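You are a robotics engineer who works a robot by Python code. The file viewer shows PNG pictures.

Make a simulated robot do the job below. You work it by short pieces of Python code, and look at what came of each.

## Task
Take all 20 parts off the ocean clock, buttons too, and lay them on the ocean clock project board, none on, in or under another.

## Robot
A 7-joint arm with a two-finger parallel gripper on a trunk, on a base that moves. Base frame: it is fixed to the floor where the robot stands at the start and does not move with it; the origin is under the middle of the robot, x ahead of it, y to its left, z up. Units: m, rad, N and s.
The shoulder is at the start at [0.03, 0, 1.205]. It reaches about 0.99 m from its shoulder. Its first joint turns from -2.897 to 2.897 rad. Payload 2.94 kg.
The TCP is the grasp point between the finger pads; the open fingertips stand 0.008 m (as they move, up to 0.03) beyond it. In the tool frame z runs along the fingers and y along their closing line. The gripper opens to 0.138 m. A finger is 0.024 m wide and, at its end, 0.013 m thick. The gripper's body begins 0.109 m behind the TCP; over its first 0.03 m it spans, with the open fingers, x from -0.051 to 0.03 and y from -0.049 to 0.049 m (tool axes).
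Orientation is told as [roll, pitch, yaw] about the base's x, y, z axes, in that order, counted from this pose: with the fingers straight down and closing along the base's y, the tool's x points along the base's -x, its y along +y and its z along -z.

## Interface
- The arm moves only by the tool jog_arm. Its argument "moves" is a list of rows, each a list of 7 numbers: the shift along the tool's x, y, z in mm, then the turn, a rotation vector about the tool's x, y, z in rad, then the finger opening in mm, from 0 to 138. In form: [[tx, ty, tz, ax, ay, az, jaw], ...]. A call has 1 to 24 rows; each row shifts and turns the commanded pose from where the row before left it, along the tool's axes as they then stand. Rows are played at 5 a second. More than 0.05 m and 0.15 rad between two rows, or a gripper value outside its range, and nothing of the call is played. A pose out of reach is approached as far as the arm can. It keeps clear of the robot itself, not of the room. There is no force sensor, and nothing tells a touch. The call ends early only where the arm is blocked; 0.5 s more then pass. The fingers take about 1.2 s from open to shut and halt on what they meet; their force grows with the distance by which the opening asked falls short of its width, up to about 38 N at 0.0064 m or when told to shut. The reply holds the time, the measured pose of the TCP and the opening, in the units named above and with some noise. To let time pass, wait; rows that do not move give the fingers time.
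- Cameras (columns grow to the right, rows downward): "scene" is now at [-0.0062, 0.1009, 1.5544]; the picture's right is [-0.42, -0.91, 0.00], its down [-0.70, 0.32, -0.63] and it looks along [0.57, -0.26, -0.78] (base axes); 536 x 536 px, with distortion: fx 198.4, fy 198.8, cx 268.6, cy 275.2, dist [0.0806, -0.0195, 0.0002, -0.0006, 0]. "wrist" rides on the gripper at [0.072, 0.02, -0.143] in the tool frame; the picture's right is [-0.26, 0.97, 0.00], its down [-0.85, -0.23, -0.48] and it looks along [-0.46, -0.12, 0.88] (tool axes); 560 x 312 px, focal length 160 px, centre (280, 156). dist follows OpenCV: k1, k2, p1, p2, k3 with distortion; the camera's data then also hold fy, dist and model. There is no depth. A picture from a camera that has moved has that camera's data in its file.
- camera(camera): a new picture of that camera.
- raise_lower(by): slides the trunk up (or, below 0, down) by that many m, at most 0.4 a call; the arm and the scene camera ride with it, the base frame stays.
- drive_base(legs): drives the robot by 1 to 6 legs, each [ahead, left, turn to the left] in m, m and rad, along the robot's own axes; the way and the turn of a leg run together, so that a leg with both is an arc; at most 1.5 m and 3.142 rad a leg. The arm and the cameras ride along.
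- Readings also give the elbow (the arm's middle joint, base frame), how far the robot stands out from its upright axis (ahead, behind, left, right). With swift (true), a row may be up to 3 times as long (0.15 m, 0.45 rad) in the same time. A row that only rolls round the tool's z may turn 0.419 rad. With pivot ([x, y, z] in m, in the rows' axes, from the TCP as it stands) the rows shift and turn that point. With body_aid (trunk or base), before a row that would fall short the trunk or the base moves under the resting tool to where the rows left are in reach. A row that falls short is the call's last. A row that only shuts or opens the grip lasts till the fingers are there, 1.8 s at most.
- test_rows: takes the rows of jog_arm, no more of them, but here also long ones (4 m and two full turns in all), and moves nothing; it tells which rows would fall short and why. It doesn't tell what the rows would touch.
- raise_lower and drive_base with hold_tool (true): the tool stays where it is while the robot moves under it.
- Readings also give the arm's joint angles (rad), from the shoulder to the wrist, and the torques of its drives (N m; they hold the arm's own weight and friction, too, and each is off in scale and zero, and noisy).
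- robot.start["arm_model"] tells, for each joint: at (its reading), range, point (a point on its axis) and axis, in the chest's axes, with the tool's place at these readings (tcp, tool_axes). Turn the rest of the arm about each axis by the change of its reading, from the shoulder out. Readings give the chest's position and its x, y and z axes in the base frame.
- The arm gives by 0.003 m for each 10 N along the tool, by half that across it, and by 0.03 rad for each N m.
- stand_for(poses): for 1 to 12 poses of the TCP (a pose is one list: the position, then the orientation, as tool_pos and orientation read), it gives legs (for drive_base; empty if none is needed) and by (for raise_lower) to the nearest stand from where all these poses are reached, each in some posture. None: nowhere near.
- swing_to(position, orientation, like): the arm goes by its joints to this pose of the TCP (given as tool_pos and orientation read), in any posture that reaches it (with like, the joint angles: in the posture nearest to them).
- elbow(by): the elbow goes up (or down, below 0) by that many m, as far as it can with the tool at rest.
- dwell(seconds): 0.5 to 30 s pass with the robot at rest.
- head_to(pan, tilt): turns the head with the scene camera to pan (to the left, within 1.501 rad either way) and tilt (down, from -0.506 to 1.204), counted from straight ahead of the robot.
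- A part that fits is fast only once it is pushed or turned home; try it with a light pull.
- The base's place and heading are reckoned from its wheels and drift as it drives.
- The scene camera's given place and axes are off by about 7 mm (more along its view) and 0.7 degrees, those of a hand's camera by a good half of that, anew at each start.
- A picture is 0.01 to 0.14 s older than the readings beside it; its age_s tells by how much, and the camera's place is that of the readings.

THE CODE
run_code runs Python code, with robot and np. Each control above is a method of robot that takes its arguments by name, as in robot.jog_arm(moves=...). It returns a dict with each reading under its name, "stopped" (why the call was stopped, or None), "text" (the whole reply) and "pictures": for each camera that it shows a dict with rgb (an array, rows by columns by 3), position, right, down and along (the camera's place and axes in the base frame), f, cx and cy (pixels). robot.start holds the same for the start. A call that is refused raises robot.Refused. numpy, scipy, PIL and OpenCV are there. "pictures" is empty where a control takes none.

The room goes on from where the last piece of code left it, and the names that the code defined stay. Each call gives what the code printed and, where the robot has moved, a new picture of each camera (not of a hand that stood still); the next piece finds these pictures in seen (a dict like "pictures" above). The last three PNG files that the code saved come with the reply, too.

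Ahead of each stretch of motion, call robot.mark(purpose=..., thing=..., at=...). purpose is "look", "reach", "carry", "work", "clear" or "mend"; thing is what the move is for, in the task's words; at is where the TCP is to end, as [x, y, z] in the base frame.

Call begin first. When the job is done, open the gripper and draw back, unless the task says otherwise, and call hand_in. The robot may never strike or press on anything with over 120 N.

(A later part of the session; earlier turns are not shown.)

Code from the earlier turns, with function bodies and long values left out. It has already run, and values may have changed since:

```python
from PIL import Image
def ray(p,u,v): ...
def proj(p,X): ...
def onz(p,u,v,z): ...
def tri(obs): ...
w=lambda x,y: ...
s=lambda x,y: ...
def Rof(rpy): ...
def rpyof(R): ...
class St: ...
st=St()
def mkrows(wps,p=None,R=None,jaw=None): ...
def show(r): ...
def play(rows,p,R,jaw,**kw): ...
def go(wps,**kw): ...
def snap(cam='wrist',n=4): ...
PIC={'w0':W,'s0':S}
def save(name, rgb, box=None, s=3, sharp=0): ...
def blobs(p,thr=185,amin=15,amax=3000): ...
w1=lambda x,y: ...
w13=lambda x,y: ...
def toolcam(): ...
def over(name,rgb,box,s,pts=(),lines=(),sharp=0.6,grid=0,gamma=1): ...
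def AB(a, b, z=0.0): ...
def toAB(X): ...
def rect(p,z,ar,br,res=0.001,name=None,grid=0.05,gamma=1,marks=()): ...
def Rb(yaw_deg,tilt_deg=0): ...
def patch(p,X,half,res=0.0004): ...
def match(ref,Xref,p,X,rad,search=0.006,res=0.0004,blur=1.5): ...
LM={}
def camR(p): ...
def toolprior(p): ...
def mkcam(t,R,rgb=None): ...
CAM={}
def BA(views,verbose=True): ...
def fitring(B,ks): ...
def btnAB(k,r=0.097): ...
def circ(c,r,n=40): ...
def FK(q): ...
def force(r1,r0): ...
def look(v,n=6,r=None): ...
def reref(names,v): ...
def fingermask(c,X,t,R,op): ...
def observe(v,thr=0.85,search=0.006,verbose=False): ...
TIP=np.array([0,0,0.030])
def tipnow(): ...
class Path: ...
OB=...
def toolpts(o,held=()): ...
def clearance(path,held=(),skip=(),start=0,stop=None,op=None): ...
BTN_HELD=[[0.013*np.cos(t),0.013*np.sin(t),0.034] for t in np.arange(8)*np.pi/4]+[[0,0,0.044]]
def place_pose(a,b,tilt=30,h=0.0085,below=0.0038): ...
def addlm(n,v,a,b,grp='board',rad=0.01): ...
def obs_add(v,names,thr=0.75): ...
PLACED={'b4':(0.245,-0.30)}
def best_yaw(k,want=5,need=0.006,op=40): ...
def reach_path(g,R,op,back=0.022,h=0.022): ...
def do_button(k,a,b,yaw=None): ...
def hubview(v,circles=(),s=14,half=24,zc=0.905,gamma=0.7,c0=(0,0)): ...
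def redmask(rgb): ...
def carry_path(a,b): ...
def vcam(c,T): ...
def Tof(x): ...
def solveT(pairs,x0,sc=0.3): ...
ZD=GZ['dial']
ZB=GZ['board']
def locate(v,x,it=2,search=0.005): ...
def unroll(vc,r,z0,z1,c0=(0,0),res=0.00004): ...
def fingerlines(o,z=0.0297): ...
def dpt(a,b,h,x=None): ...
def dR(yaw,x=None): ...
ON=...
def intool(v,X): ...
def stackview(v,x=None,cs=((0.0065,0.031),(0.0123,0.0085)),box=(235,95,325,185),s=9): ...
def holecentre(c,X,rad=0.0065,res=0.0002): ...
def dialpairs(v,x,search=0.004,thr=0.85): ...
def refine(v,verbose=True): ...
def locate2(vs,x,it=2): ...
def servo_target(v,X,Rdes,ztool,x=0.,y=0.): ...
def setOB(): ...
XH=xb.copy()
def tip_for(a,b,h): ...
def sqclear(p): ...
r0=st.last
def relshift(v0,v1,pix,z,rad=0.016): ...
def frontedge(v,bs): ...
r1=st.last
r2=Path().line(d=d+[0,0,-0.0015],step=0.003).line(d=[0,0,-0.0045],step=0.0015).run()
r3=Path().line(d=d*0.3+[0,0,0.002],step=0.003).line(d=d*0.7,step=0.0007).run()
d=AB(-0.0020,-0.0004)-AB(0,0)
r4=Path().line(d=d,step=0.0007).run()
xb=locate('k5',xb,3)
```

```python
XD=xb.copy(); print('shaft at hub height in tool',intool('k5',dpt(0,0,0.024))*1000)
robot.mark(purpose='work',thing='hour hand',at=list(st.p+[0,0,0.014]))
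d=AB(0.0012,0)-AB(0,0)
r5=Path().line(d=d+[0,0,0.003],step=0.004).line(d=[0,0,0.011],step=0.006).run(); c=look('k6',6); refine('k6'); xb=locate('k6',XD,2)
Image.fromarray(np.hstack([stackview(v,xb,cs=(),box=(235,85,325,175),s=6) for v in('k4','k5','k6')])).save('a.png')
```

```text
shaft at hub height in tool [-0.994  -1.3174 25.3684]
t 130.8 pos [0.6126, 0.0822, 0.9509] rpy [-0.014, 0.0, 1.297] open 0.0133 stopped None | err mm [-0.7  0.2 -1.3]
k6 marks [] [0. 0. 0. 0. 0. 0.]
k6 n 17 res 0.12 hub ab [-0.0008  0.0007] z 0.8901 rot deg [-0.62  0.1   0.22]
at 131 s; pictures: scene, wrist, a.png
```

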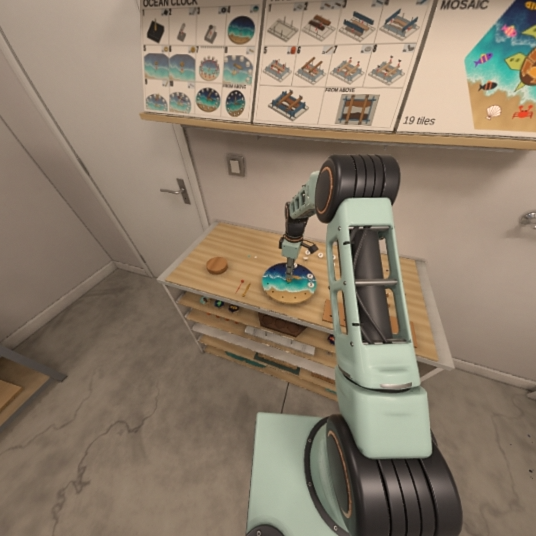

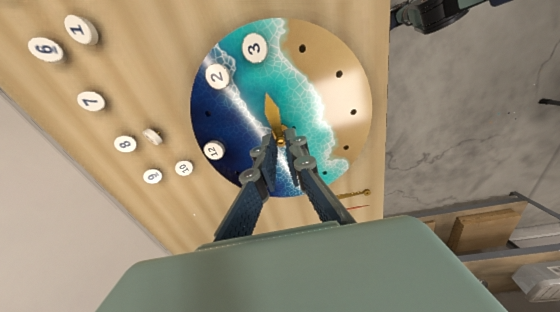

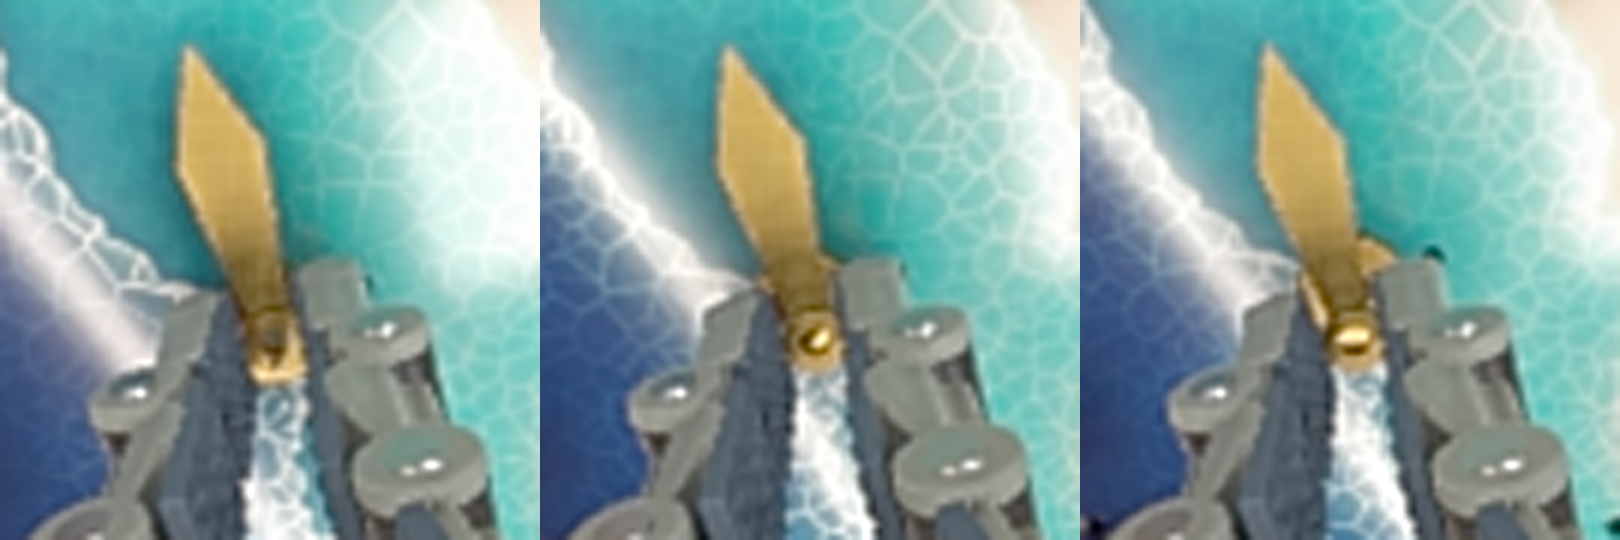

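```python
XD=np.zeros(6); ON.pop('hour'); ON.pop('hourhub'); ON['hub']=(0,0,0,0,0.004,0.029); setOB()
OB['p11']=(0.198,-0.035,0.198,-0.035,0.02,ZB+0.024)
HELD=[[0,0,0.031],[0.046,0,0.031],[0.025,0.007,0.031],[0.025,-0.007,0.031]]
q=AB(0.115,-0.170,ZB+0.0016); R=Rb(45)
p=Path().arc(q+[0,0,0.014],R,c0=(0,0,0.04),c1=(0,0,0.10),rs=(0.1,0.92)).line(q+[0,0,0.004],step=0.01).line(q,step=0.004)
print(p.test(),len(p.rows()),clearance(p,HELD,start=1,op=0.013),clearance(p,HELD,start=3,op=0.026))
robot.mark(purpose='carry',thing='hour hand',at=p.tcp())
r=p.run(); assert not r['stopped'] and abs(r['tool_pos'][2]-st.p[2])<0.003
robot.mark(purpose='clear',thing='hour hand',at=list(st.p+[0,0,0.02]))
r=Path().grip(26).run(); look('k7',3)
OB['phour']=(0.115,-0.17,0.082,-0.203,0.007,ZB+0.007)
g=dpt(*btnAB(12),0.013)
p=Path().arc(g+[0,0,0.007],Rb(0),40,c0=(0,0,0.10),c1=(0,0,0.05),rs=(0.1,0.92),jaw_at=0.25).line(g,step=0.007)
print(p.test(),len(p.rows()),clearance(p,start=1))
robot.mark(purpose='reach',thing='button 12',at=list(dpt(*btnAB(12),0.031)))
r=p.run(); c=look('k8',8); refine('k8'); xb=locate('k8',XD)
print('button top in tool',intool('k8',dpt(*btnAB(12),0.01,xb))*1000)
over('b.png',PIC['k7']['rgb'],(200,70,360,200),5,gamma=0.7);
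```

```text
every row is in reach 11 (0.0183, 'hub', 2) (0.0168, 'p1', 11)
t 133.2 pos [0.6793, -0.114, 0.8945] rpy [-0.005, -0.001, 0.521] open 0.0133 stopped None | err mm [ 0.2 -1.1  1.4]
t 133.8 pos [0.6792, -0.1139, 0.8944] rpy [-0.005, -0.001, 0.51] open 0.0264 stopped None | err mm [ 0.1 -1.   1.3]
every row is in reach 10 (0.0076, 'b12', 10)
t 136.3 pos [0.7058, 0.0548, 0.9351] rpy [-0.003, -0.004, -0.267] open 0.0398 stopped None | err mm [-1.5 -0.9  1.5]
k8 marks ['h01', 'h11', 'white', 'teal', 'wh3'] [ 0.0841  0.1546 -0.4368  0.1174 -0.9382  0.1031]
k8 n 14 res 0.15 hub ab [-0.0008 -0.0001] z 0.8908 rot deg [-0.47  0.01  0.19]
button top in tool [-1.2969  0.9771 33.1449]
at 136 s; pictures: scene, wrist, b.png
```

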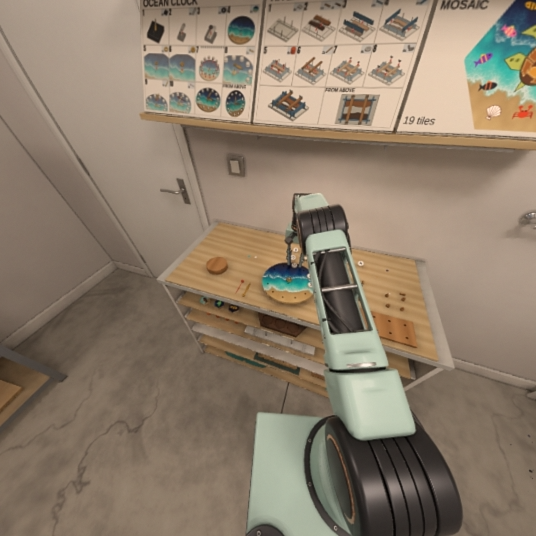

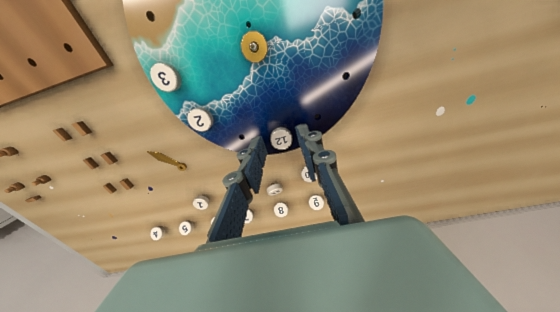

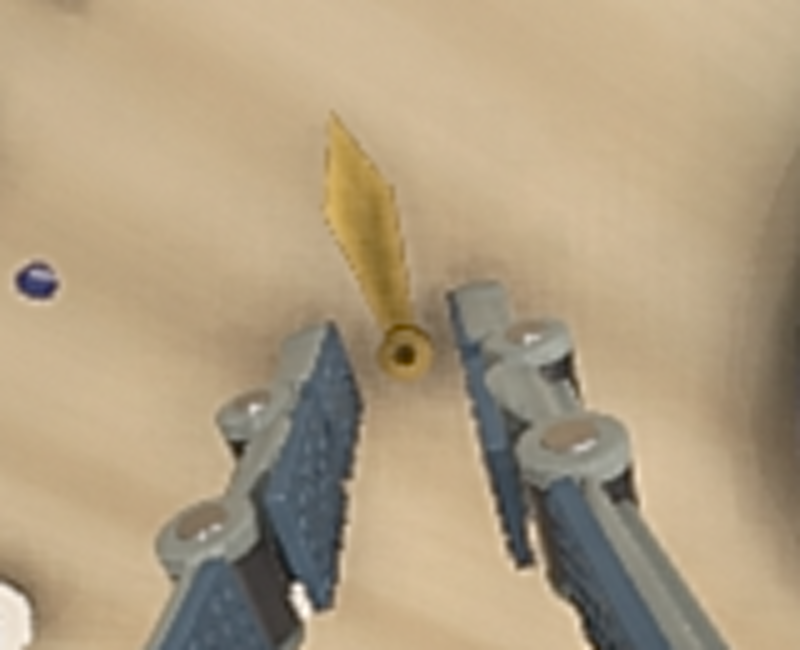

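```python
def btn_tool(v,k,x):
    "button top in the tool frame, sideways place from its own picture match"
    c=CAM[v]; T=Tof(x); L=LM['b%d'%k]; vc=vcam(c,T)
    m=match(CAM['g10' if k!=12 else 'g5'],L['X'],vc,L['X'],0.010,0.005)
    X=AB(*btnAB(k),ZD+0.01)
    if m and m[1]>0.7: X=X+(m[2]-L['X'])
    return T[0]@X+T[1]
def pull_check(k,yaw,v,x,name,lift=0.005):
    X=btn_tool(v,k,x); print('before',intool(v,X)*1000)
    g,off=servo_target(v,X,Rb(yaw),0.0212)
    r=Path().line(g+off*np.array([1,1,0]),Rb(yaw),step=0.007).run(); look(name+'a',6); refine(name+'a',False); xa=locate(name+'a',x)
    e=intool(name+'a',btn_tool(name+'a',k,xa))*1000; print('at grip',e)
    p=Path()
    if abs(e[1])>0.6: p.line(d=st.R@np.array([0,e[1]/1000,0]))
    robot.mark(purpose='work',thing='button %d'%k,at=list(st.p+[0,0,lift]))
    r0=p.grip(16).run(); r1=Path().line(d=[0,0,lift],step=0.0026).run(); print(force(r1,r0))
    keep=ON.pop('b%d'%k); look(name+'b',6); refine(name+'b',False); xc=locate(name+'b',xa); ON['b%d'%k]=keep
    print('dial under button rose by',(dpt(*btnAB(k),0,xc)-dpt(*btnAB(k),0,xa))[2]*1000)
    return xa,xc
xa,xc=pull_check(12,0,'k8',xb,'n12')
Image.fromarray(np.hstack([over(None,PIC[v]['rgb'],(235,85,325,175),7,gamma=0.65) for v in('n12a','n12b')])).save('a.png')
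```

```text
before [-0.8108  0.5414 33.1411]
t 137.0 pos [0.7073, 0.0556, 0.9234] rpy [-0.003, -0.004, -0.267] open 0.0398 stopped None | err mm [-1.1 -0.3  1.2]
n12a n 10 res 0.14 hub ab [-0.0007 -0.0001] z 0.8904 rot deg [-0.77 -1.3   0.24]
at grip [ 1.2037  0.2627 19.3625]
t 137.8 pos [0.7074, 0.0555, 0.9234] rpy [-0.003, -0.004, -0.267] open 0.0255 stopped None | err mm [-1.  -0.4  1.2]
t 138.6 pos [0.7089, 0.0561, 0.9285] rpy [-0.003, -0.004, -0.267] open 0.0255 stopped None | err mm [0.5 0.2 1.3]
[ 1.2504  0.1558 -1.0304]
n12b n 12 res 0.14 hub ab [-0.0006  0.0003] z 0.8908 rot deg [-0.68 -0.42  0.26]
dial under button rose by -1.1089219671698292
at 139 s; pictures: scene, wrist, a.png
```

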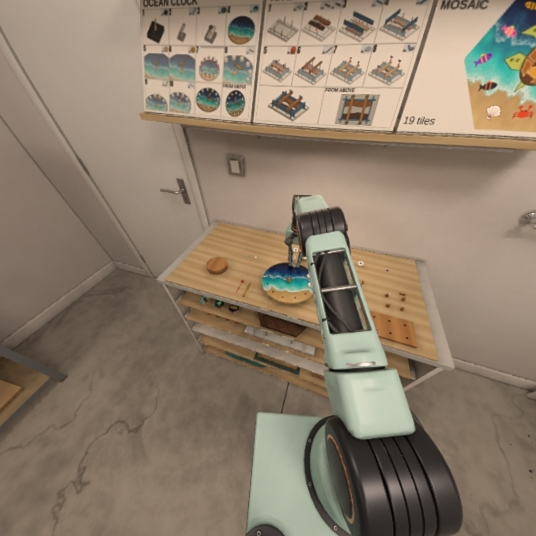

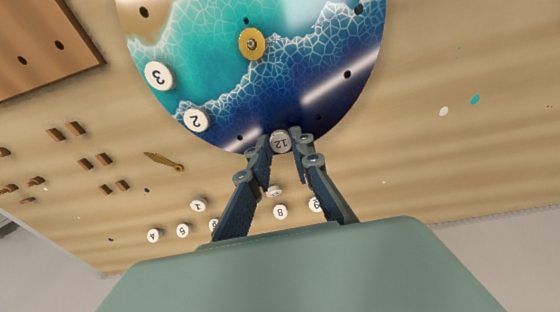

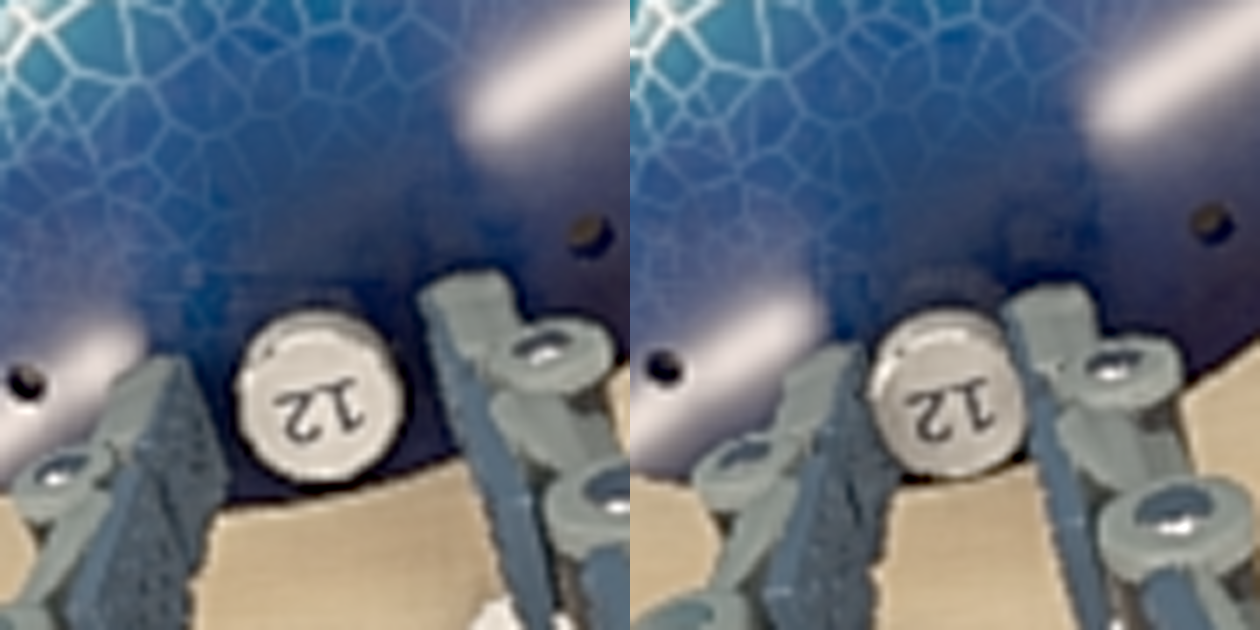

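```python
def free_check(k,name,x):
    ON.pop('b%d'%k,None); setOB()
    Path().line(d=[0,0,0.010],step=0.005).run(); look(name,4); refine(name,False); xc=locate(name,x)
    assert abs(xc[2])<0.0018 and np.abs(xc[3:5]).max()<0.035
    return xc
xc=free_check(12,'n12c',XD)
rect(CAM['k8'],ZB+0.012,(-0.05,0.3),(-0.4,0.1),0.0004,'a.png',grid=0.02);
```

```text
t 139.3 pos [0.7078, 0.0542, 0.9378] rpy [-0.003, -0.004, -0.267] open 0.0255 stopped None | err mm [-0.6 -1.7  0.6]
n12c n 13 res 0.1 hub ab [-0.0005  0.0002] z 0.8907 rot deg [-0.6  -0.03  0.27]
at 139 s; pictures: scene, wrist, a.png
```

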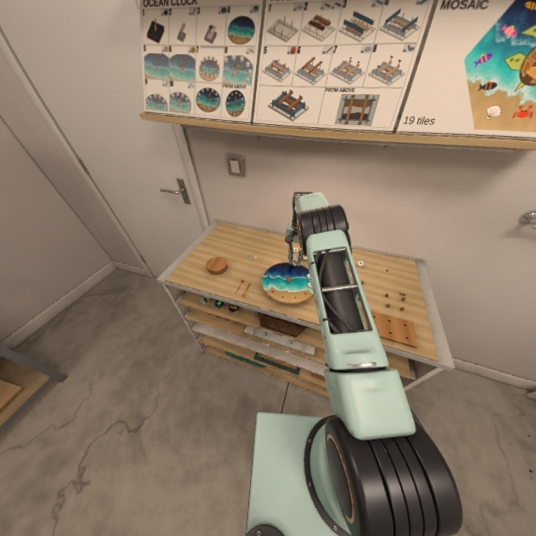

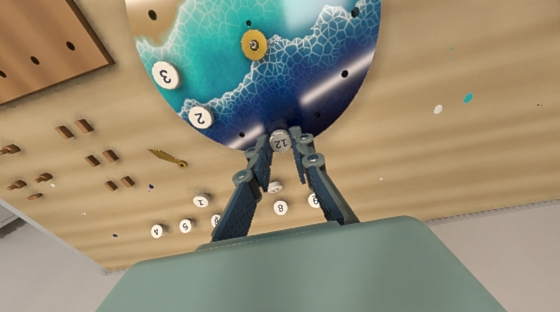

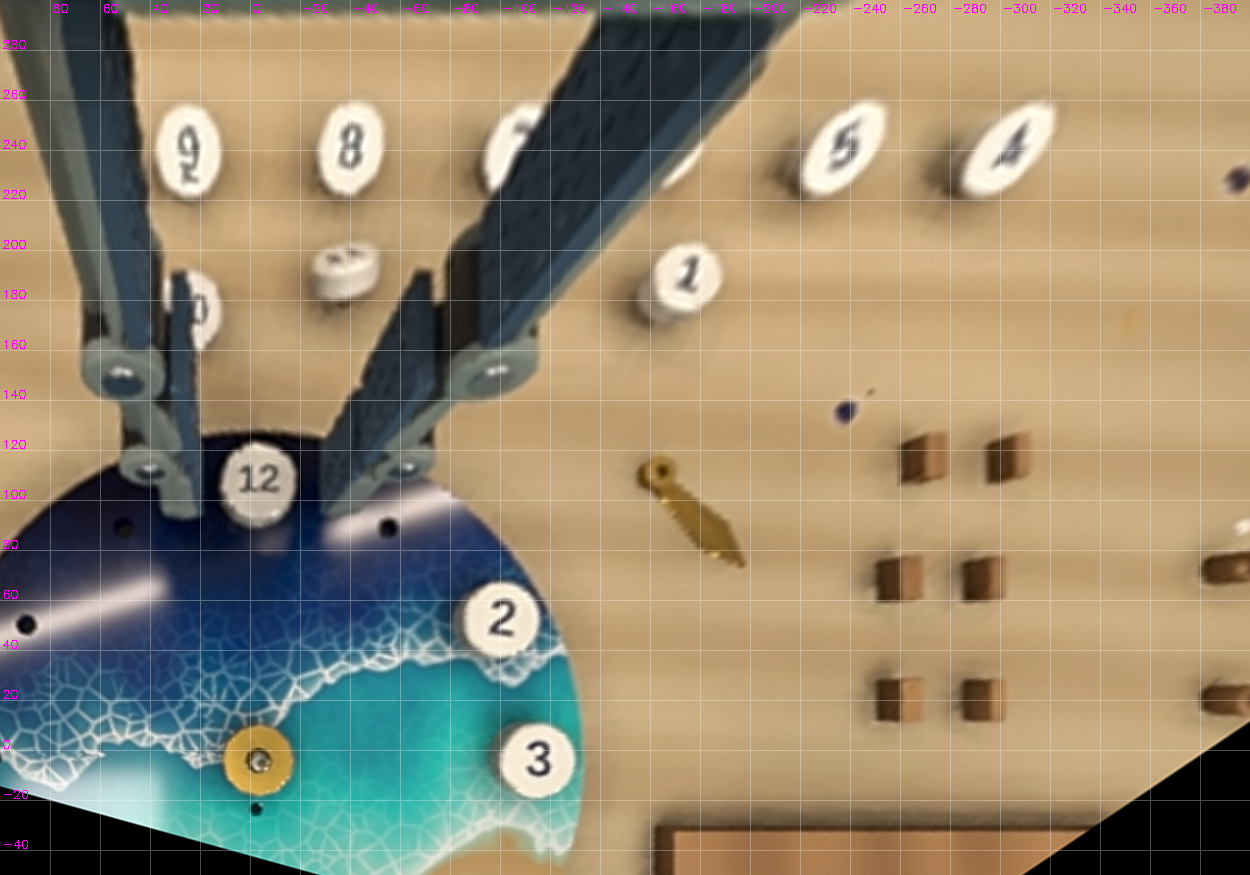

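```python
OB['p11']=(0.19,-0.038,0.19,-0.038,0.017,ZB+0.024); OB['p1']=(0.185,-0.17,0.185,-0.17,0.017,ZB+0.024)
def set_button(k,a,b,tilt=31,h=0.0078):
    q,R=place_pose(a,b,tilt=tilt,h=h,below=0.0020)
    p=Path().arc(q+[0,0,0.014],R,c0=(0,0,0.05),c1=(0,0,0.07),rs=(0.1,0.95)).line(q+[0,0,0.004],step=0.01).line(q,step=0.004)
    c=clearance(p,BTN_HELD,start=1,op=0.026); t=p.test(); print('carry',len(p.rows()),c,t); assert c[0]>0.005 and t.startswith('every row')
    robot.mark(purpose='carry',thing='button %d'%k,at=p.tcp())
    r=p.run(); assert not r['stopped'] and 0.0235<r['opening']<0.027 and abs(r['tool_pos'][2]-st.p[2])<0.004
    robot.mark(purpose='clear',thing='button %d'%k,at=p.tcp())
    Path().grip(40).run(); look('r%d'%k,3); OB['p%d'%k]=(a-0.002,b,a-0.002,b,0.016,ZB+0.024); PLACED['b%d'%k]=(a,b)
def over_button(k,yaw,name):
    g=dpt(*btnAB(k),0.013); z=st.R[:,2]
    p=Path().arc(g+[0,0,0.007],Rb(yaw),40,c0=-z*0.075+np.array([0,0,0.02]),c1=(0,0,0.04),rs=(0.1,0.92)).line(g,step=0.007)
    c=clearance(p,start=1); t=p.test(); print('reach',len(p.rows()),c,t); assert c[0]>0.003 and t.startswith('every row')
    robot.mark(purpose='reach',thing='button %d'%k,at=list(dpt(*btnAB(k),0.031)))
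    p.run(); look(name,6); refine(name,False); return locate(name,XD)
set_button(12,0.18,-0.105)
xb=over_button(3,0,'n3')
xa,xc=pull_check(3,0,'n3',XD,'n3')
Image.fromarray(np.hstack([over(None,PIC[v]['rgb'],(235,85,325,175),6,gamma=0.65) for v in('r12','n3a','n3b')])).save('a.png')
```

```text
carry 8 (0.0222, 'p1', 8) every row is in reach
t 141.3 pos [0.742, -0.065, 0.8969] rpy [-0.001, -0.546, -0.179] open 0.0255 stopped None | err mm [-1.  -0.3  0.2]
t 141.8 pos [0.7417, -0.0657, 0.8986] rpy [-0.001, -0.546, -0.179] open 0.0402 stopped None | err mm [-1.3 -1.   1.9]
reach 9 (0.0074, 'p12', 2) every row is in reach
t 144.1 pos [0.5872, -0.0119, 0.9352] rpy [-0.004, -0.002, -0.272] open 0.0402 stopped None | err mm [-0.7 -0.1  1.6]
n3 n 35 res 0.12 hub ab [-0.0006 -0.0001] z 0.8906 rot deg [ 0.21 -0.    0.15]
before [-1.1719 -0.0205 33.487 ]
t 144.9 pos [0.5886, -0.0125, 0.9214] rpy [-0.004, -0.002, -0.272] open 0.0402 stopped None | err mm [-0.4 -0.2 -0.4]
n3a n 34 res 0.12 hub ab [-0.0007 -0.0001] z 0.8905 rot deg [ 0.23 -0.05  0.17]
at grip [ 0.2013  0.6354 21.6457]
t 145.8 pos [0.5886, -0.0124, 0.9216] rpy [-0.004, -0.003, -0.272] open 0.0257 stopped None | err mm [-0.6 -0.7 -0.2]
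t 146.7 pos [0.5878, -0.0113, 0.9266] rpy [-0.009, -0.001, -0.272] open 0.0257 stopped None | err mm [-1.4  0.4 -0.2]
[-0.2611 -0.8678  4.1307]
n3b n 34 res 0.13 hub ab [-0.0007  0.0003] z 0.8918 rot deg [-0.91  0.22  0.08]
dial under button rose by 3.3208299802941488
at 147 s; pictures: scene, wrist, a.png
```

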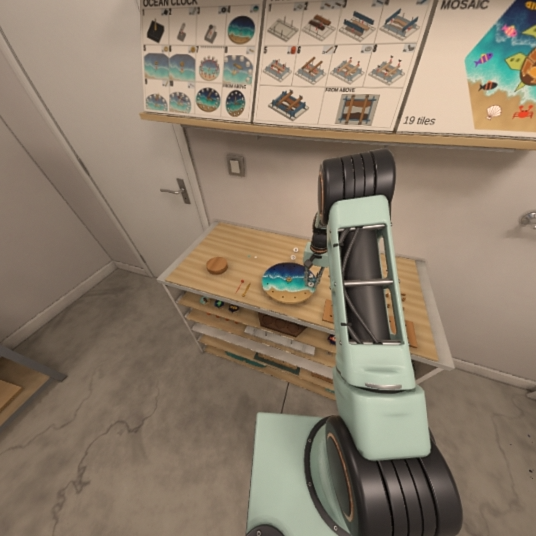

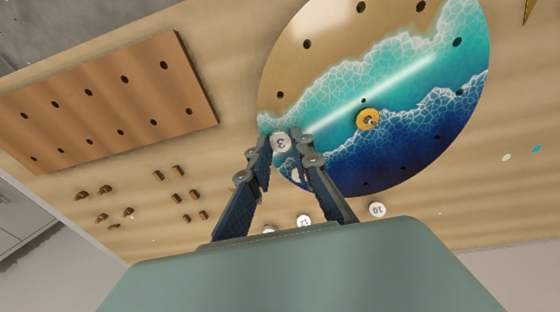

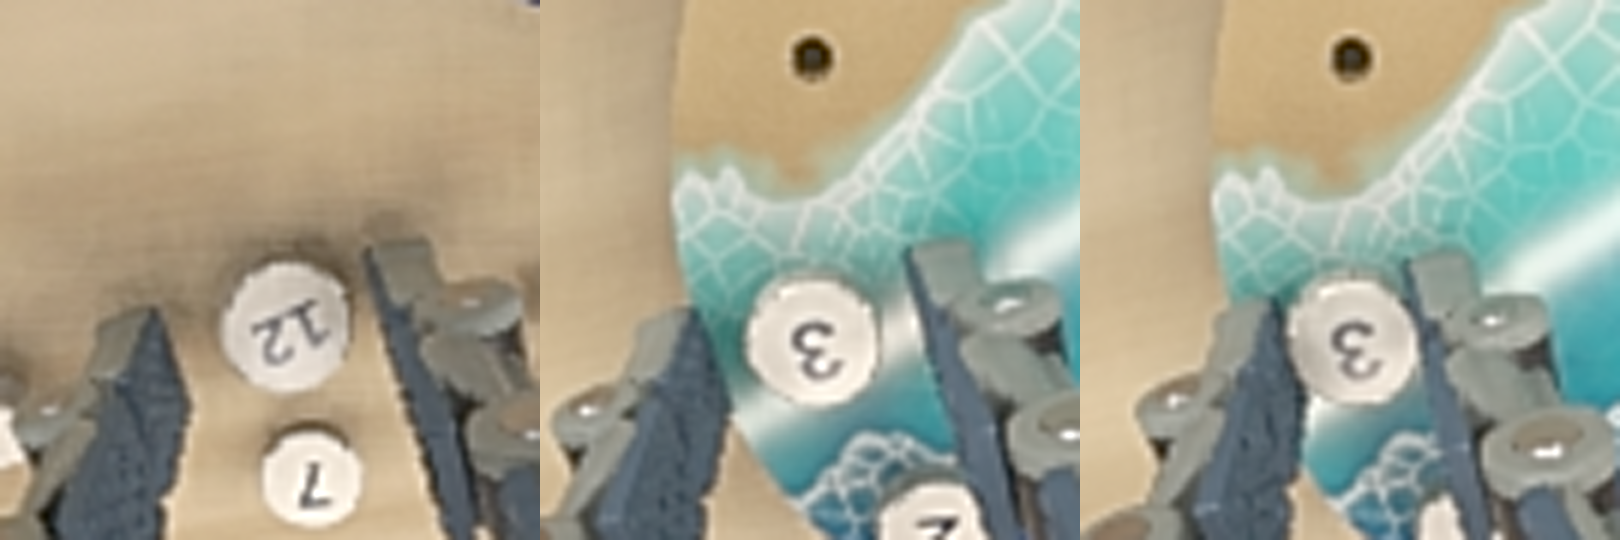

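```python
def pry_path(tip0,yaw,gap,angles,press=0.0006):
    "tip0: commanded tip place of the upright grip; gap: pad ends above the dial; turns about the middle of the pads' contact"
    hc=(0.010-gap)/2; Cc=np.array([0,0,0.0297-hc]); C=tip0+Rb(yaw)@(Cc-TIP); out=[]
    for th in angles:
        t=np.radians(th); drop=hc*np.cos(t)+0.012*np.sin(abs(t)); rise=max(0,drop-(hc+gap))
        R=Rb(yaw,th); out.append((C+[0,0,rise-press],R,Cc))
    return out
tip0=tipnow()-[0,0,0.005]
seq=pry_path(tip0,0,0.0018,[0,6,11,15,18,21])
p=Path()
for C,R,Cc in seq: p.line(C+R@(TIP-Cc),R,jaw=21,step=0.02)
print(len(p.rows()),p.test())
robot.mark(purpose='work',thing='button 3',at=p.tcp())
r0=st.last; r1=p.run(); print(force(r1,r0))
keep=ON.pop('b3'); look('n3c',8); refine('n3c',False); xc=locate('n3c',XD); ON['b3']=keep
vc=vcam(CAM['n3c'],Tof(xc))
Image.fromarray(np.hstack([over(None,vc['rgb'],(245,110,315,175),10,gamma=0.65,lines=L) for L in([],[proj(vc,circ(AB(*btnAB(3),ZD+z),0.013)) for z in(0,0.01)])])).save('a.png')
```

```text
6 every row is in reach
t 148.3 pos [0.5802, -0.0092, 0.9236] rpy [0.0, -0.366, -0.269] open 0.0257 stopped None | err mm [-0.1 -0.   1.9]
[  3.2419   0.4143 -12.6444]
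n3c n 34 res 0.08 hub ab [0.0002 0.0003] z 0.8907 rot deg [ 0.06 -0.09  0.66]
at 148 s; pictures: scene, wrist, a.png
```

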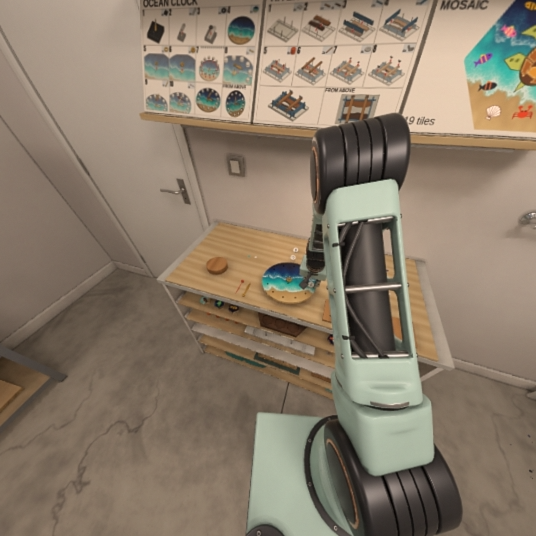

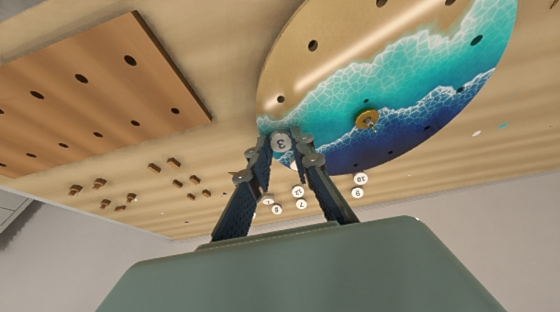

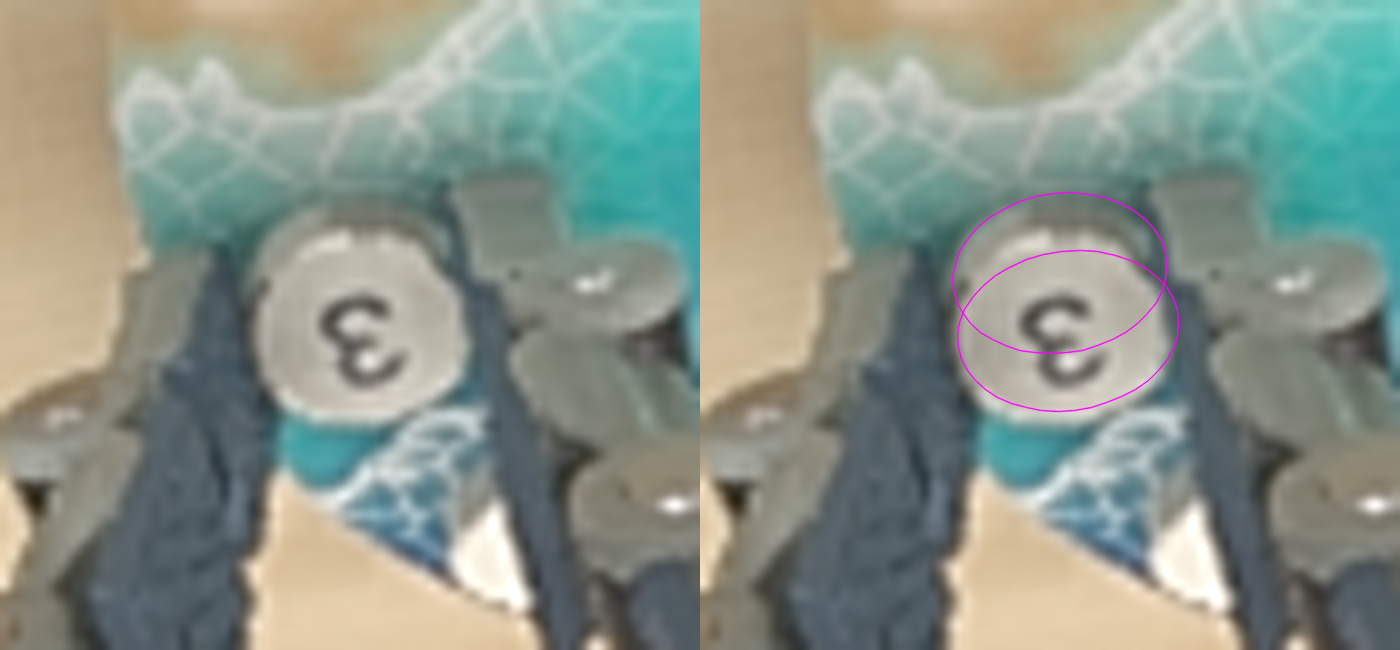

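```python
C,R,Cc=seq[-1]
p=Path()
for th,dz in((15,0.002),(10,0.005),(10,0.010),(10,0.015)):
    R=Rb(0,th); p.line(C+[0,0,dz]+R@(TIP-Cc),R,jaw=16,step=0.02)
    if dz==0.005: n5=len(p.P)
pa=Path(); pa.P=p.P[:n5]
r0=st.last; r1=pa.run(); print(force(r1,r0))
keep=ON.pop('b3'); look('n3d',6); refine('n3d',False); xc=locate('n3d',XD)
if abs(xc[2])<0.001 and np.abs(xc[3:5]).max()<0.012:
    xc=free_check(3,'n3e',XD)
    Image.fromarray(np.hstack([over(None,PIC[v]['rgb'],(245,105,315,175),8,gamma=0.65) for v in('n3d','n3e')])).save('a.png')
else: ON['b3']=keep
```

```text
t 149.2 pos [0.5834, -0.0103, 0.9285] rpy [-0.007, -0.177, -0.27] open 0.0252 stopped None | err mm [-1.5  0.2  0.5]
[-0.8385 -0.0206  5.1061]
n3d n 33 res 0.11 hub ab [-0.0002  0.    ] z 0.8907 rot deg [-0.   -0.07  0.44]
t 149.9 pos [0.5845, -0.011, 0.939] rpy [-0.004, -0.179, -0.27] open 0.0252 stopped None | err mm [-0.4 -0.5  1. ]
n3e n 34 res 0.12 hub ab [-0.0001  0.    ] z 0.891 rot deg [-0.06 -0.14  0.43]
at 150 s; pictures: scene, wrist, a.png
```

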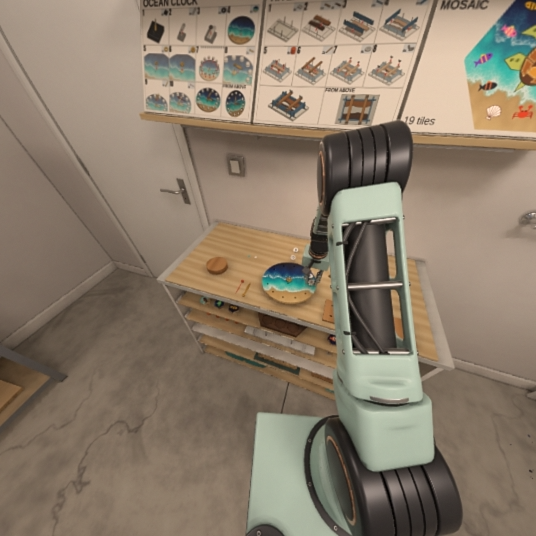

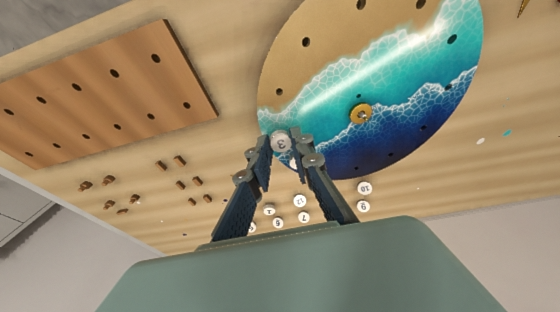

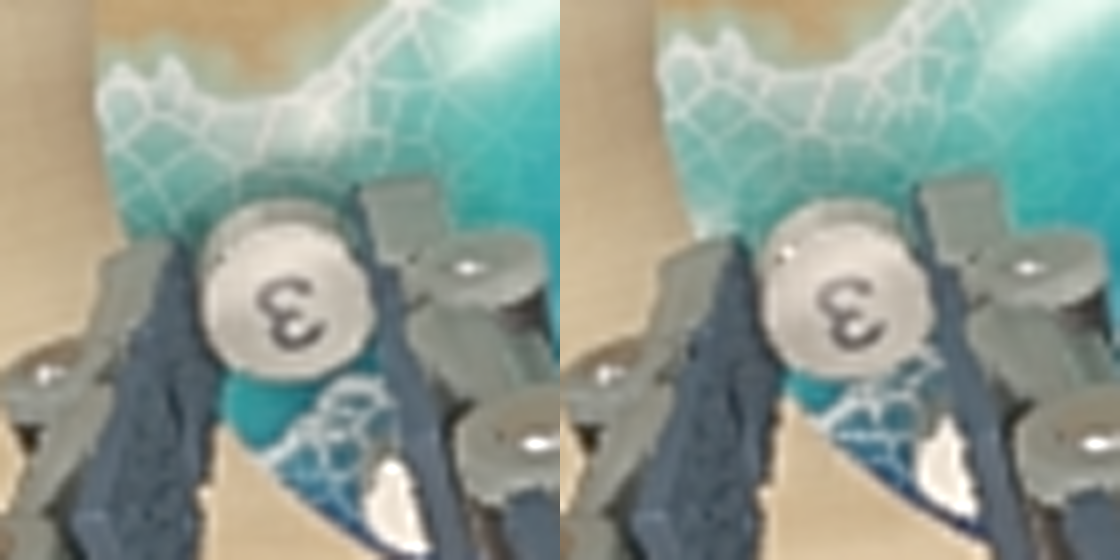

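```python
set_button(3,0.182,-0.30,tilt=34,h=0.0088)
xb=over_button(2,15,'n2')
X=btn_tool('n2',2,xb); print('before',intool('n2',X)*1000)
g,off=servo_target('n2',X,Rb(15),0.0208)
r=Path().line(g+off*np.array([1,1,0]),Rb(15),step=0.007).run(); look('n2a',6); refine('n2a',False); xa=locate('n2a',xb)
e=intool('n2a',btn_tool('n2a',2,xa))*1000; print('at grip',e)
gap=(e[2]+10-29.7)/1000; assert abs(e[1])<1.2 and -0.0005<gap<0.003
tip0=tipnow()
a0=np.degrees(np.arcsin(max(gap,0)/0.012))
seq=pry_path(tip0,15,max(gap,0),[a0*0.5+2,a0+4,a0+7,a0+10],press=0.0002)
p=Path().grip(16)
for C,R,Cc in seq: p.line(C+R@(TIP-Cc),R,jaw=16,step=0.02)
for th,dz in((a0+6,0.002),(a0+3,0.005)):
    R=Rb(15,th); p.line(C+[0,0,dz]+R@(TIP-Cc),R,step=0.02)
robot.mark(purpose='work',thing='button 2',at=p.tcp())
r1=p.run(); print(force(r1,r))
keep=ON.pop('b2'); look('n2d',6); refine('n2d',False); xc=locate('n2d',xa)
if abs(xc[2])<0.001 and np.abs(xc[3:5]).max()<0.012:
    xc=free_check(2,'n2e',xa)
    Image.fromarray(np.hstack([over(None,PIC[v]['rgb'],(225,100,335,190),5,gamma=0.65) for v in('r3','n2d','n2e')])).save('a.png')
else: ON['b2']=keep
```

```text
carry 13 (0.0122, 'rests', 13) every row is in reach
t 152.7 pos [0.6909, -0.251, 0.8984] rpy [0.0, -0.599, -0.316] open 0.0252 stopped None | err mm [-1.  -0.5  1.6]
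t 153.3 pos [0.6913, -0.2508, 0.8985] rpy [0.0, -0.599, -0.316] open 0.04 stopped None | err mm [-0.6 -0.3  1.7]
reach 11 (0.0052, 'p3', 2) every row is in reach
t 156.0 pos [0.6371, -0.0112, 0.9356] rpy [-0.006, 0.001, -0.008] open 0.04 stopped None | err mm [-1.   1.1  2. ]
n2 n 31 res 0.11 hub ab [-0.0002  0.0001] z 0.8909 rot deg [-0.07 -0.1   0.53]
before [-1.9199  0.8665 33.5512]
t 156.8 pos [0.6394, -0.0116, 0.9244] rpy [-0.006, -0.001, -0.008] open 0.04 stopped None | err mm [-0.6  0.   2.6]
n2a n 29 res 0.09 hub ab [-0.0003  0.0005] z 0.8911 rot deg [-0.11 -0.09  0.52]
at grip [-0.1455  0.7797 21.9297]
t 159.0 pos [0.6335, -0.0123, 0.9284] rpy [0.002, -0.243, -0.009] open 0.0256 stopped None | err mm [-0.4 -0.8  0.7]
[ 1.8314  0.3409 -3.6438]
n2d n 25 res 0.1 hub ab [0.0003 0.0001] z 0.8911 rot deg [-0.01 -0.19  0.88]
t 159.8 pos [0.6325, -0.0115, 0.937] rpy [0.002, -0.245, -0.009] open 0.0256 stopped None | err mm [-1.4  0.  -0.7]
n2e n 25 res 0.1 hub ab [-0.      0.0004] z 0.8909 rot deg [-0.2  -0.14  0.87]
at 160 s; pictures: scene, wrist, a.png
```

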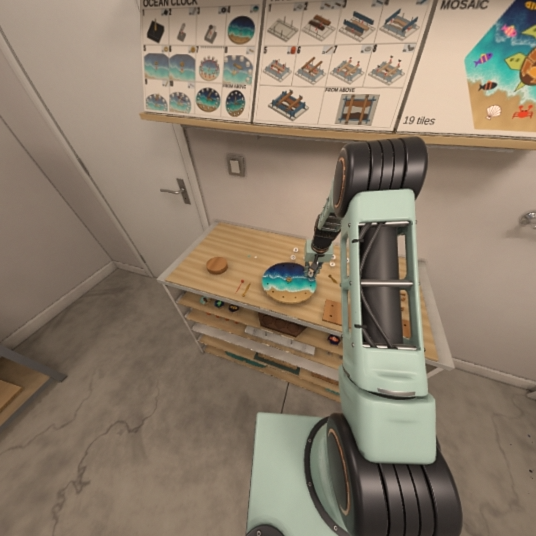

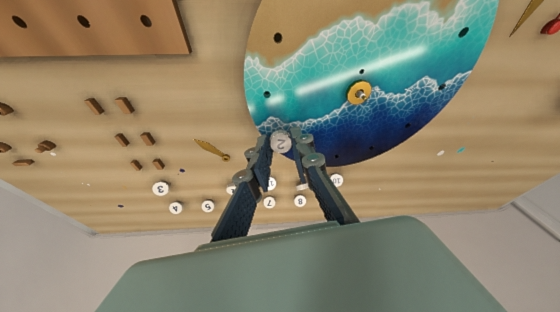

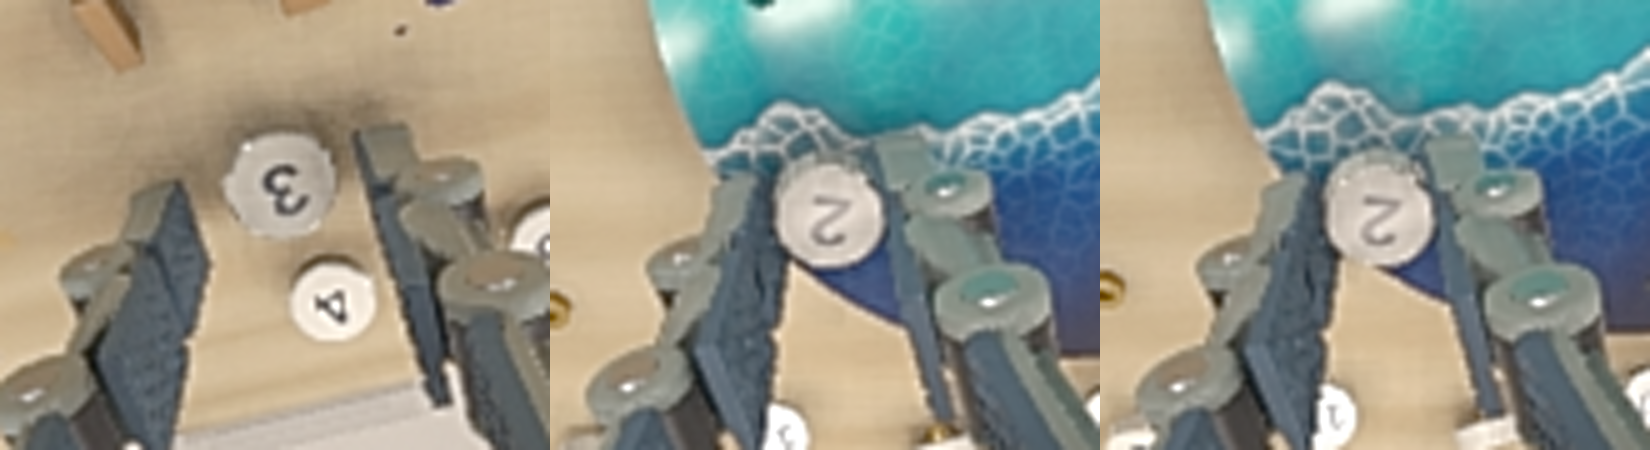

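```python
XD=xc.copy(); setOB()
set_button(2,0.182,-0.236,tilt=35,h=0.009)
ims=[]
for v in('k8','n12a','n3a','n3c','n2a','h12'):
    x=locate(v,XD if v!='h12' else np.r_[XH[:2],0.001,XH[3:]],1); ims.append(rect(vcam(CAM[v],Tof(x)),ZD+0.0085,(-0.024,0.024),(-0.024,0.024),0.0001,grid=0.012,gamma=0.7))
Image.fromarray(np.vstack([np.hstack(ims[:3]),np.hstack(ims[3:])])).save('a.png')
```

```text
carry 11 (0.0162, 'rests', 11) every row is in reach
t 162.4 pos [0.7079, -0.1889, 0.8984] rpy [-0.001, -0.615, -0.274] open 0.0256 stopped None | err mm [-0.4  0.6  1.7]
t 162.9 pos [0.7079, -0.1889, 0.8985] rpy [-0.001, -0.615, -0.274] open 0.0399 stopped None | err mm [-0.4  0.6  1.8]
k8 n 12 res 0.14 hub ab [-0.0007  0.0001] z 0.8908 rot deg [-0.83 -0.01  0.26]
n12a n 10 res 0.05 hub ab [-0.0006 -0.0003] z 0.8909 rot deg [-0.08  0.19  0.39]
n3a n 36 res 0.13 hub ab [-0.0007 -0.0002] z 0.8906 rot deg [ 0.17 -0.11  0.16]
n3c n 35 res 0.09 hub ab [0.0002 0.0003] z 0.8908 rot deg [ 0.05 -0.05  0.66]
n2a n 31 res 0.15 hub ab [-0.0003  0.0005] z 0.891 rot deg [-0.09 -0.13  0.53]
h12 n 15 res 0.15 hub ab [ 0.1242 -0.146 ] z 0.8925 rot deg [ 0.9  -0.51 -1.29]
at 163 s; pictures: scene, wrist, a.png
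```

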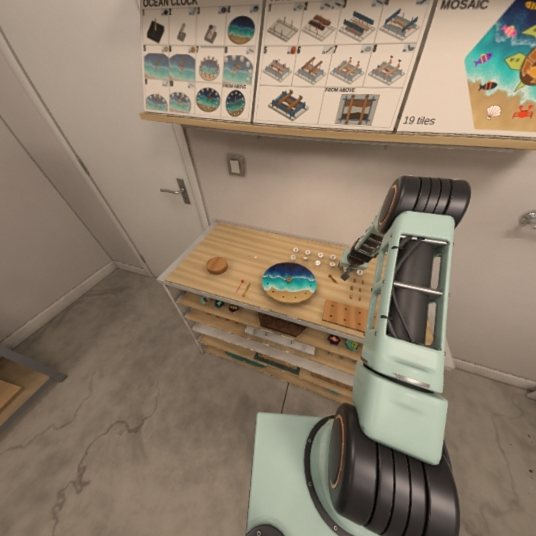

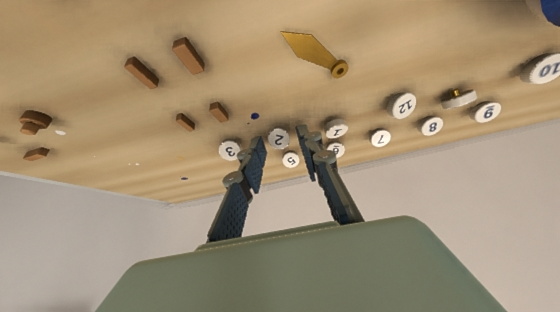

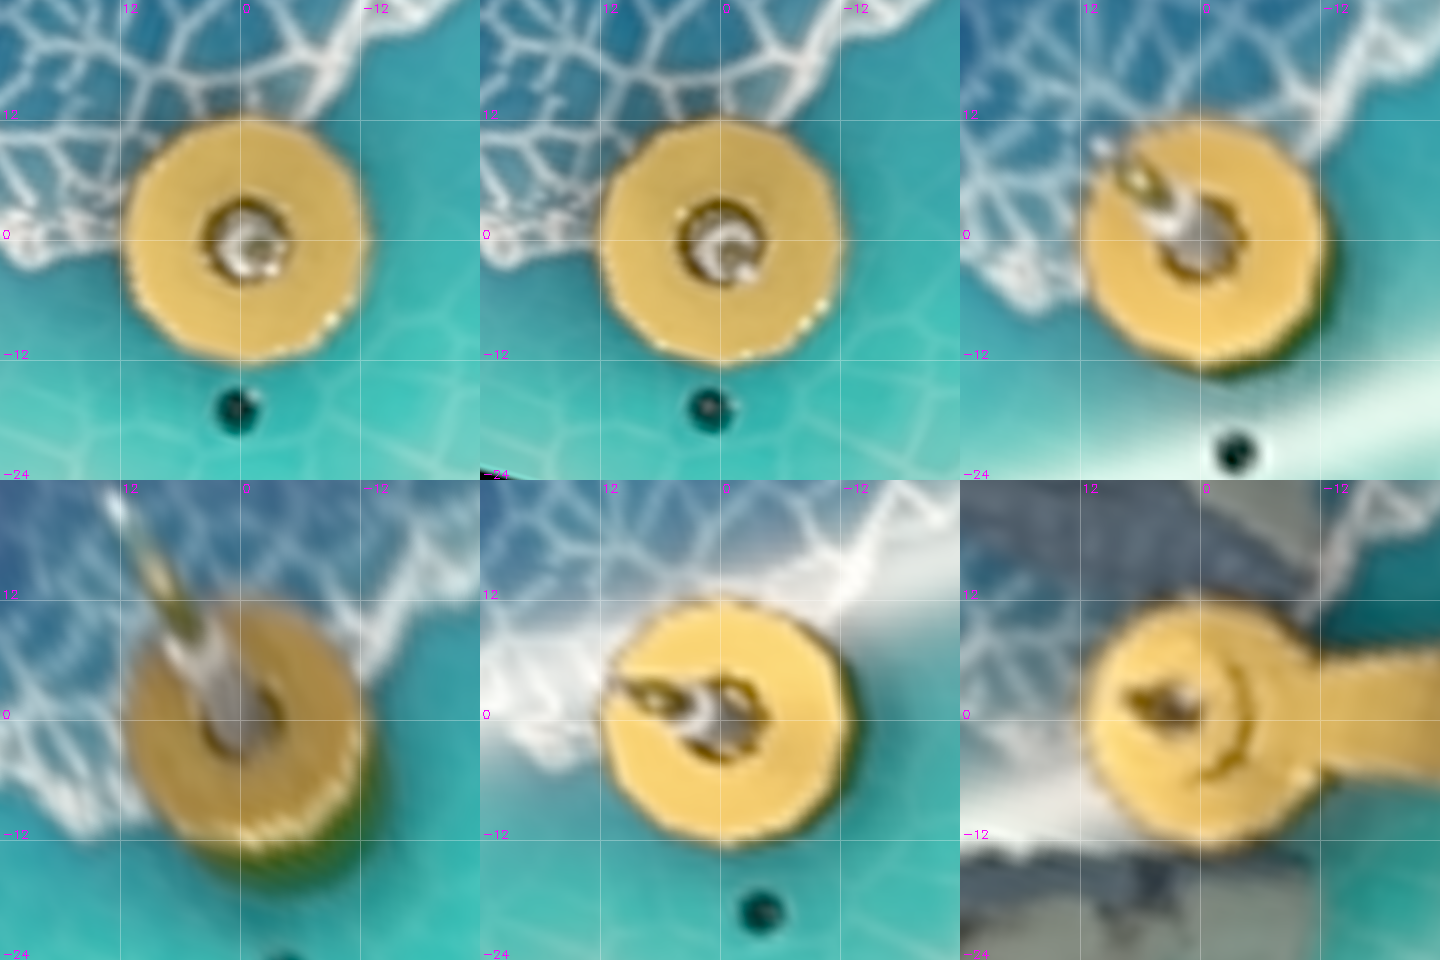

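```python
NUT=lambda h,x=None: dpt(0,-0.0003,h,x)
g=NUT(0.016); z=st.R[:,2]
p=Path().arc(g+[0,0,0.022],Rb(-135),38,c0=-z*0.075+np.array([0,0,0.03]),c1=(0,0,0.04),rs=(0.08,1.0)).line(g,step=0.011)
c=clearance(p,start=1); t=p.test(); print('reach',len(p.rows()),c,t); assert c[0]>0.003 and t.startswith('every row')
robot.mark(purpose='reach',thing='nut',at=list(NUT(0.033)))
r=p.run(); print(r['text']); look('u0',6); refine('u0'); xb=locate('u0',XD)
print('nut top in tool',intool('u0',NUT(0.0085,xb))*1000,intool('u0',NUT(0.0085))*1000)
Image.fromarray(stackview('u0',xb,cs=((0.0123,0.0085),))).save('a.png')
```

```text
reach 26 (0.0024, 'p2', 2) every row is in reach (first 24 of 26)
Traceback (most recent call last):
  File "code59", line 5, in <module>
    c=clearance(p,start=1); t=p.test(); print('reach',len(p.rows()),c,t); assert c[0]>0.003 and t.startswith('every row')
                                                                                 ^^^^^^^^^^^^^^^^^^^^^^^^^^^^^^^^^^^^^^^^
AssertionError
at 163 s; pictures: scene, wrist
```

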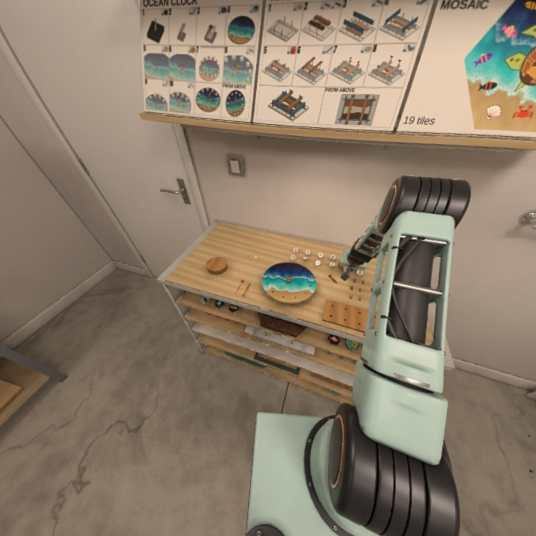

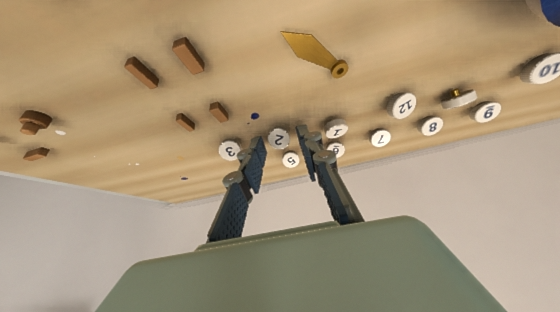

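```python
p=Path().line(d=-z*0.016,step=0.016).arc(g+[0,0,0.014],Rb(-135),40,c0=-z*0.06+np.array([0,0,0.03]),c1=(0,0,0.05),rs=(0.0,1.0),wmax=0.148).line(g,step=0.014)
c=clearance(p,start=1); t=p.test(); print('reach',len(p.rows()),c,t); assert c[0]>0.003 and t.startswith('every row')
robot.mark(purpose='reach',thing='nut',at=list(NUT(0.033)))
r=p.run(); print(r['text']); look('u0',6); refine('u0'); xb=locate('u0',XD)
print('nut top in tool',intool('u0',NUT(0.0085,xb))*1000,intool('u0',NUT(0.0085))*1000)
Image.fromarray(stackview('u0',xb,cs=((0.0123,0.0085),))).save('a.png')
```

```text
reach 23 (0.0062, 'p2', 2) every row is in reach
t 168.0 pos [0.6133, 0.0815, 0.938] rpy [0.001, 0.002, -2.628] open 0.0399 stopped None | err mm [-0.6 -0.4  1.1]
clock: 168.0
tool_pos: [0.6133, 0.0815, 0.938]
orientation: [0.001, 0.002, -2.628]
opening: 0.0399
joint angles: [-0.691, 1.131, -0.974, 1.396, 0.976, 1.127, 2.197]
joint torques: [-0.79, -19.95, -7.7, -5.76, -0.19, 0.09, -0.12]
elbow: [0.3022, 0.1913, 1.3385]
joints allow a turn about the tool's z of: [0.873, -6.283]
trunk travel left (down, up): [-0.425, 0.029]
robot x, y, heading: [0.0, 0.0019, 0.004]
stands out: [0.706, 0.283, 0.283, 0.283]
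chest position: [0.0005, 0.0006, 1.2059]
chest axes: [[1.0, 0.0, 0.0001], [0.0, 1.0, 0.0001], [-0.0001, -0.0001, 1.0]]
head pan, tilt: [0.051, 0.798]
u0 marks [] [0. 0. 0. 0. 0. 0.]
u0 n 14 res 0.15 hub ab [0.     0.0001] z 0.8917 rot deg [-0.24  0.24  0.93]
nut top in tool [ 1.2119 -0.034  37.3686] [ 1.3658 -0.2903 38.1921]
at 168 s; pictures: scene, wrist, a.png
```

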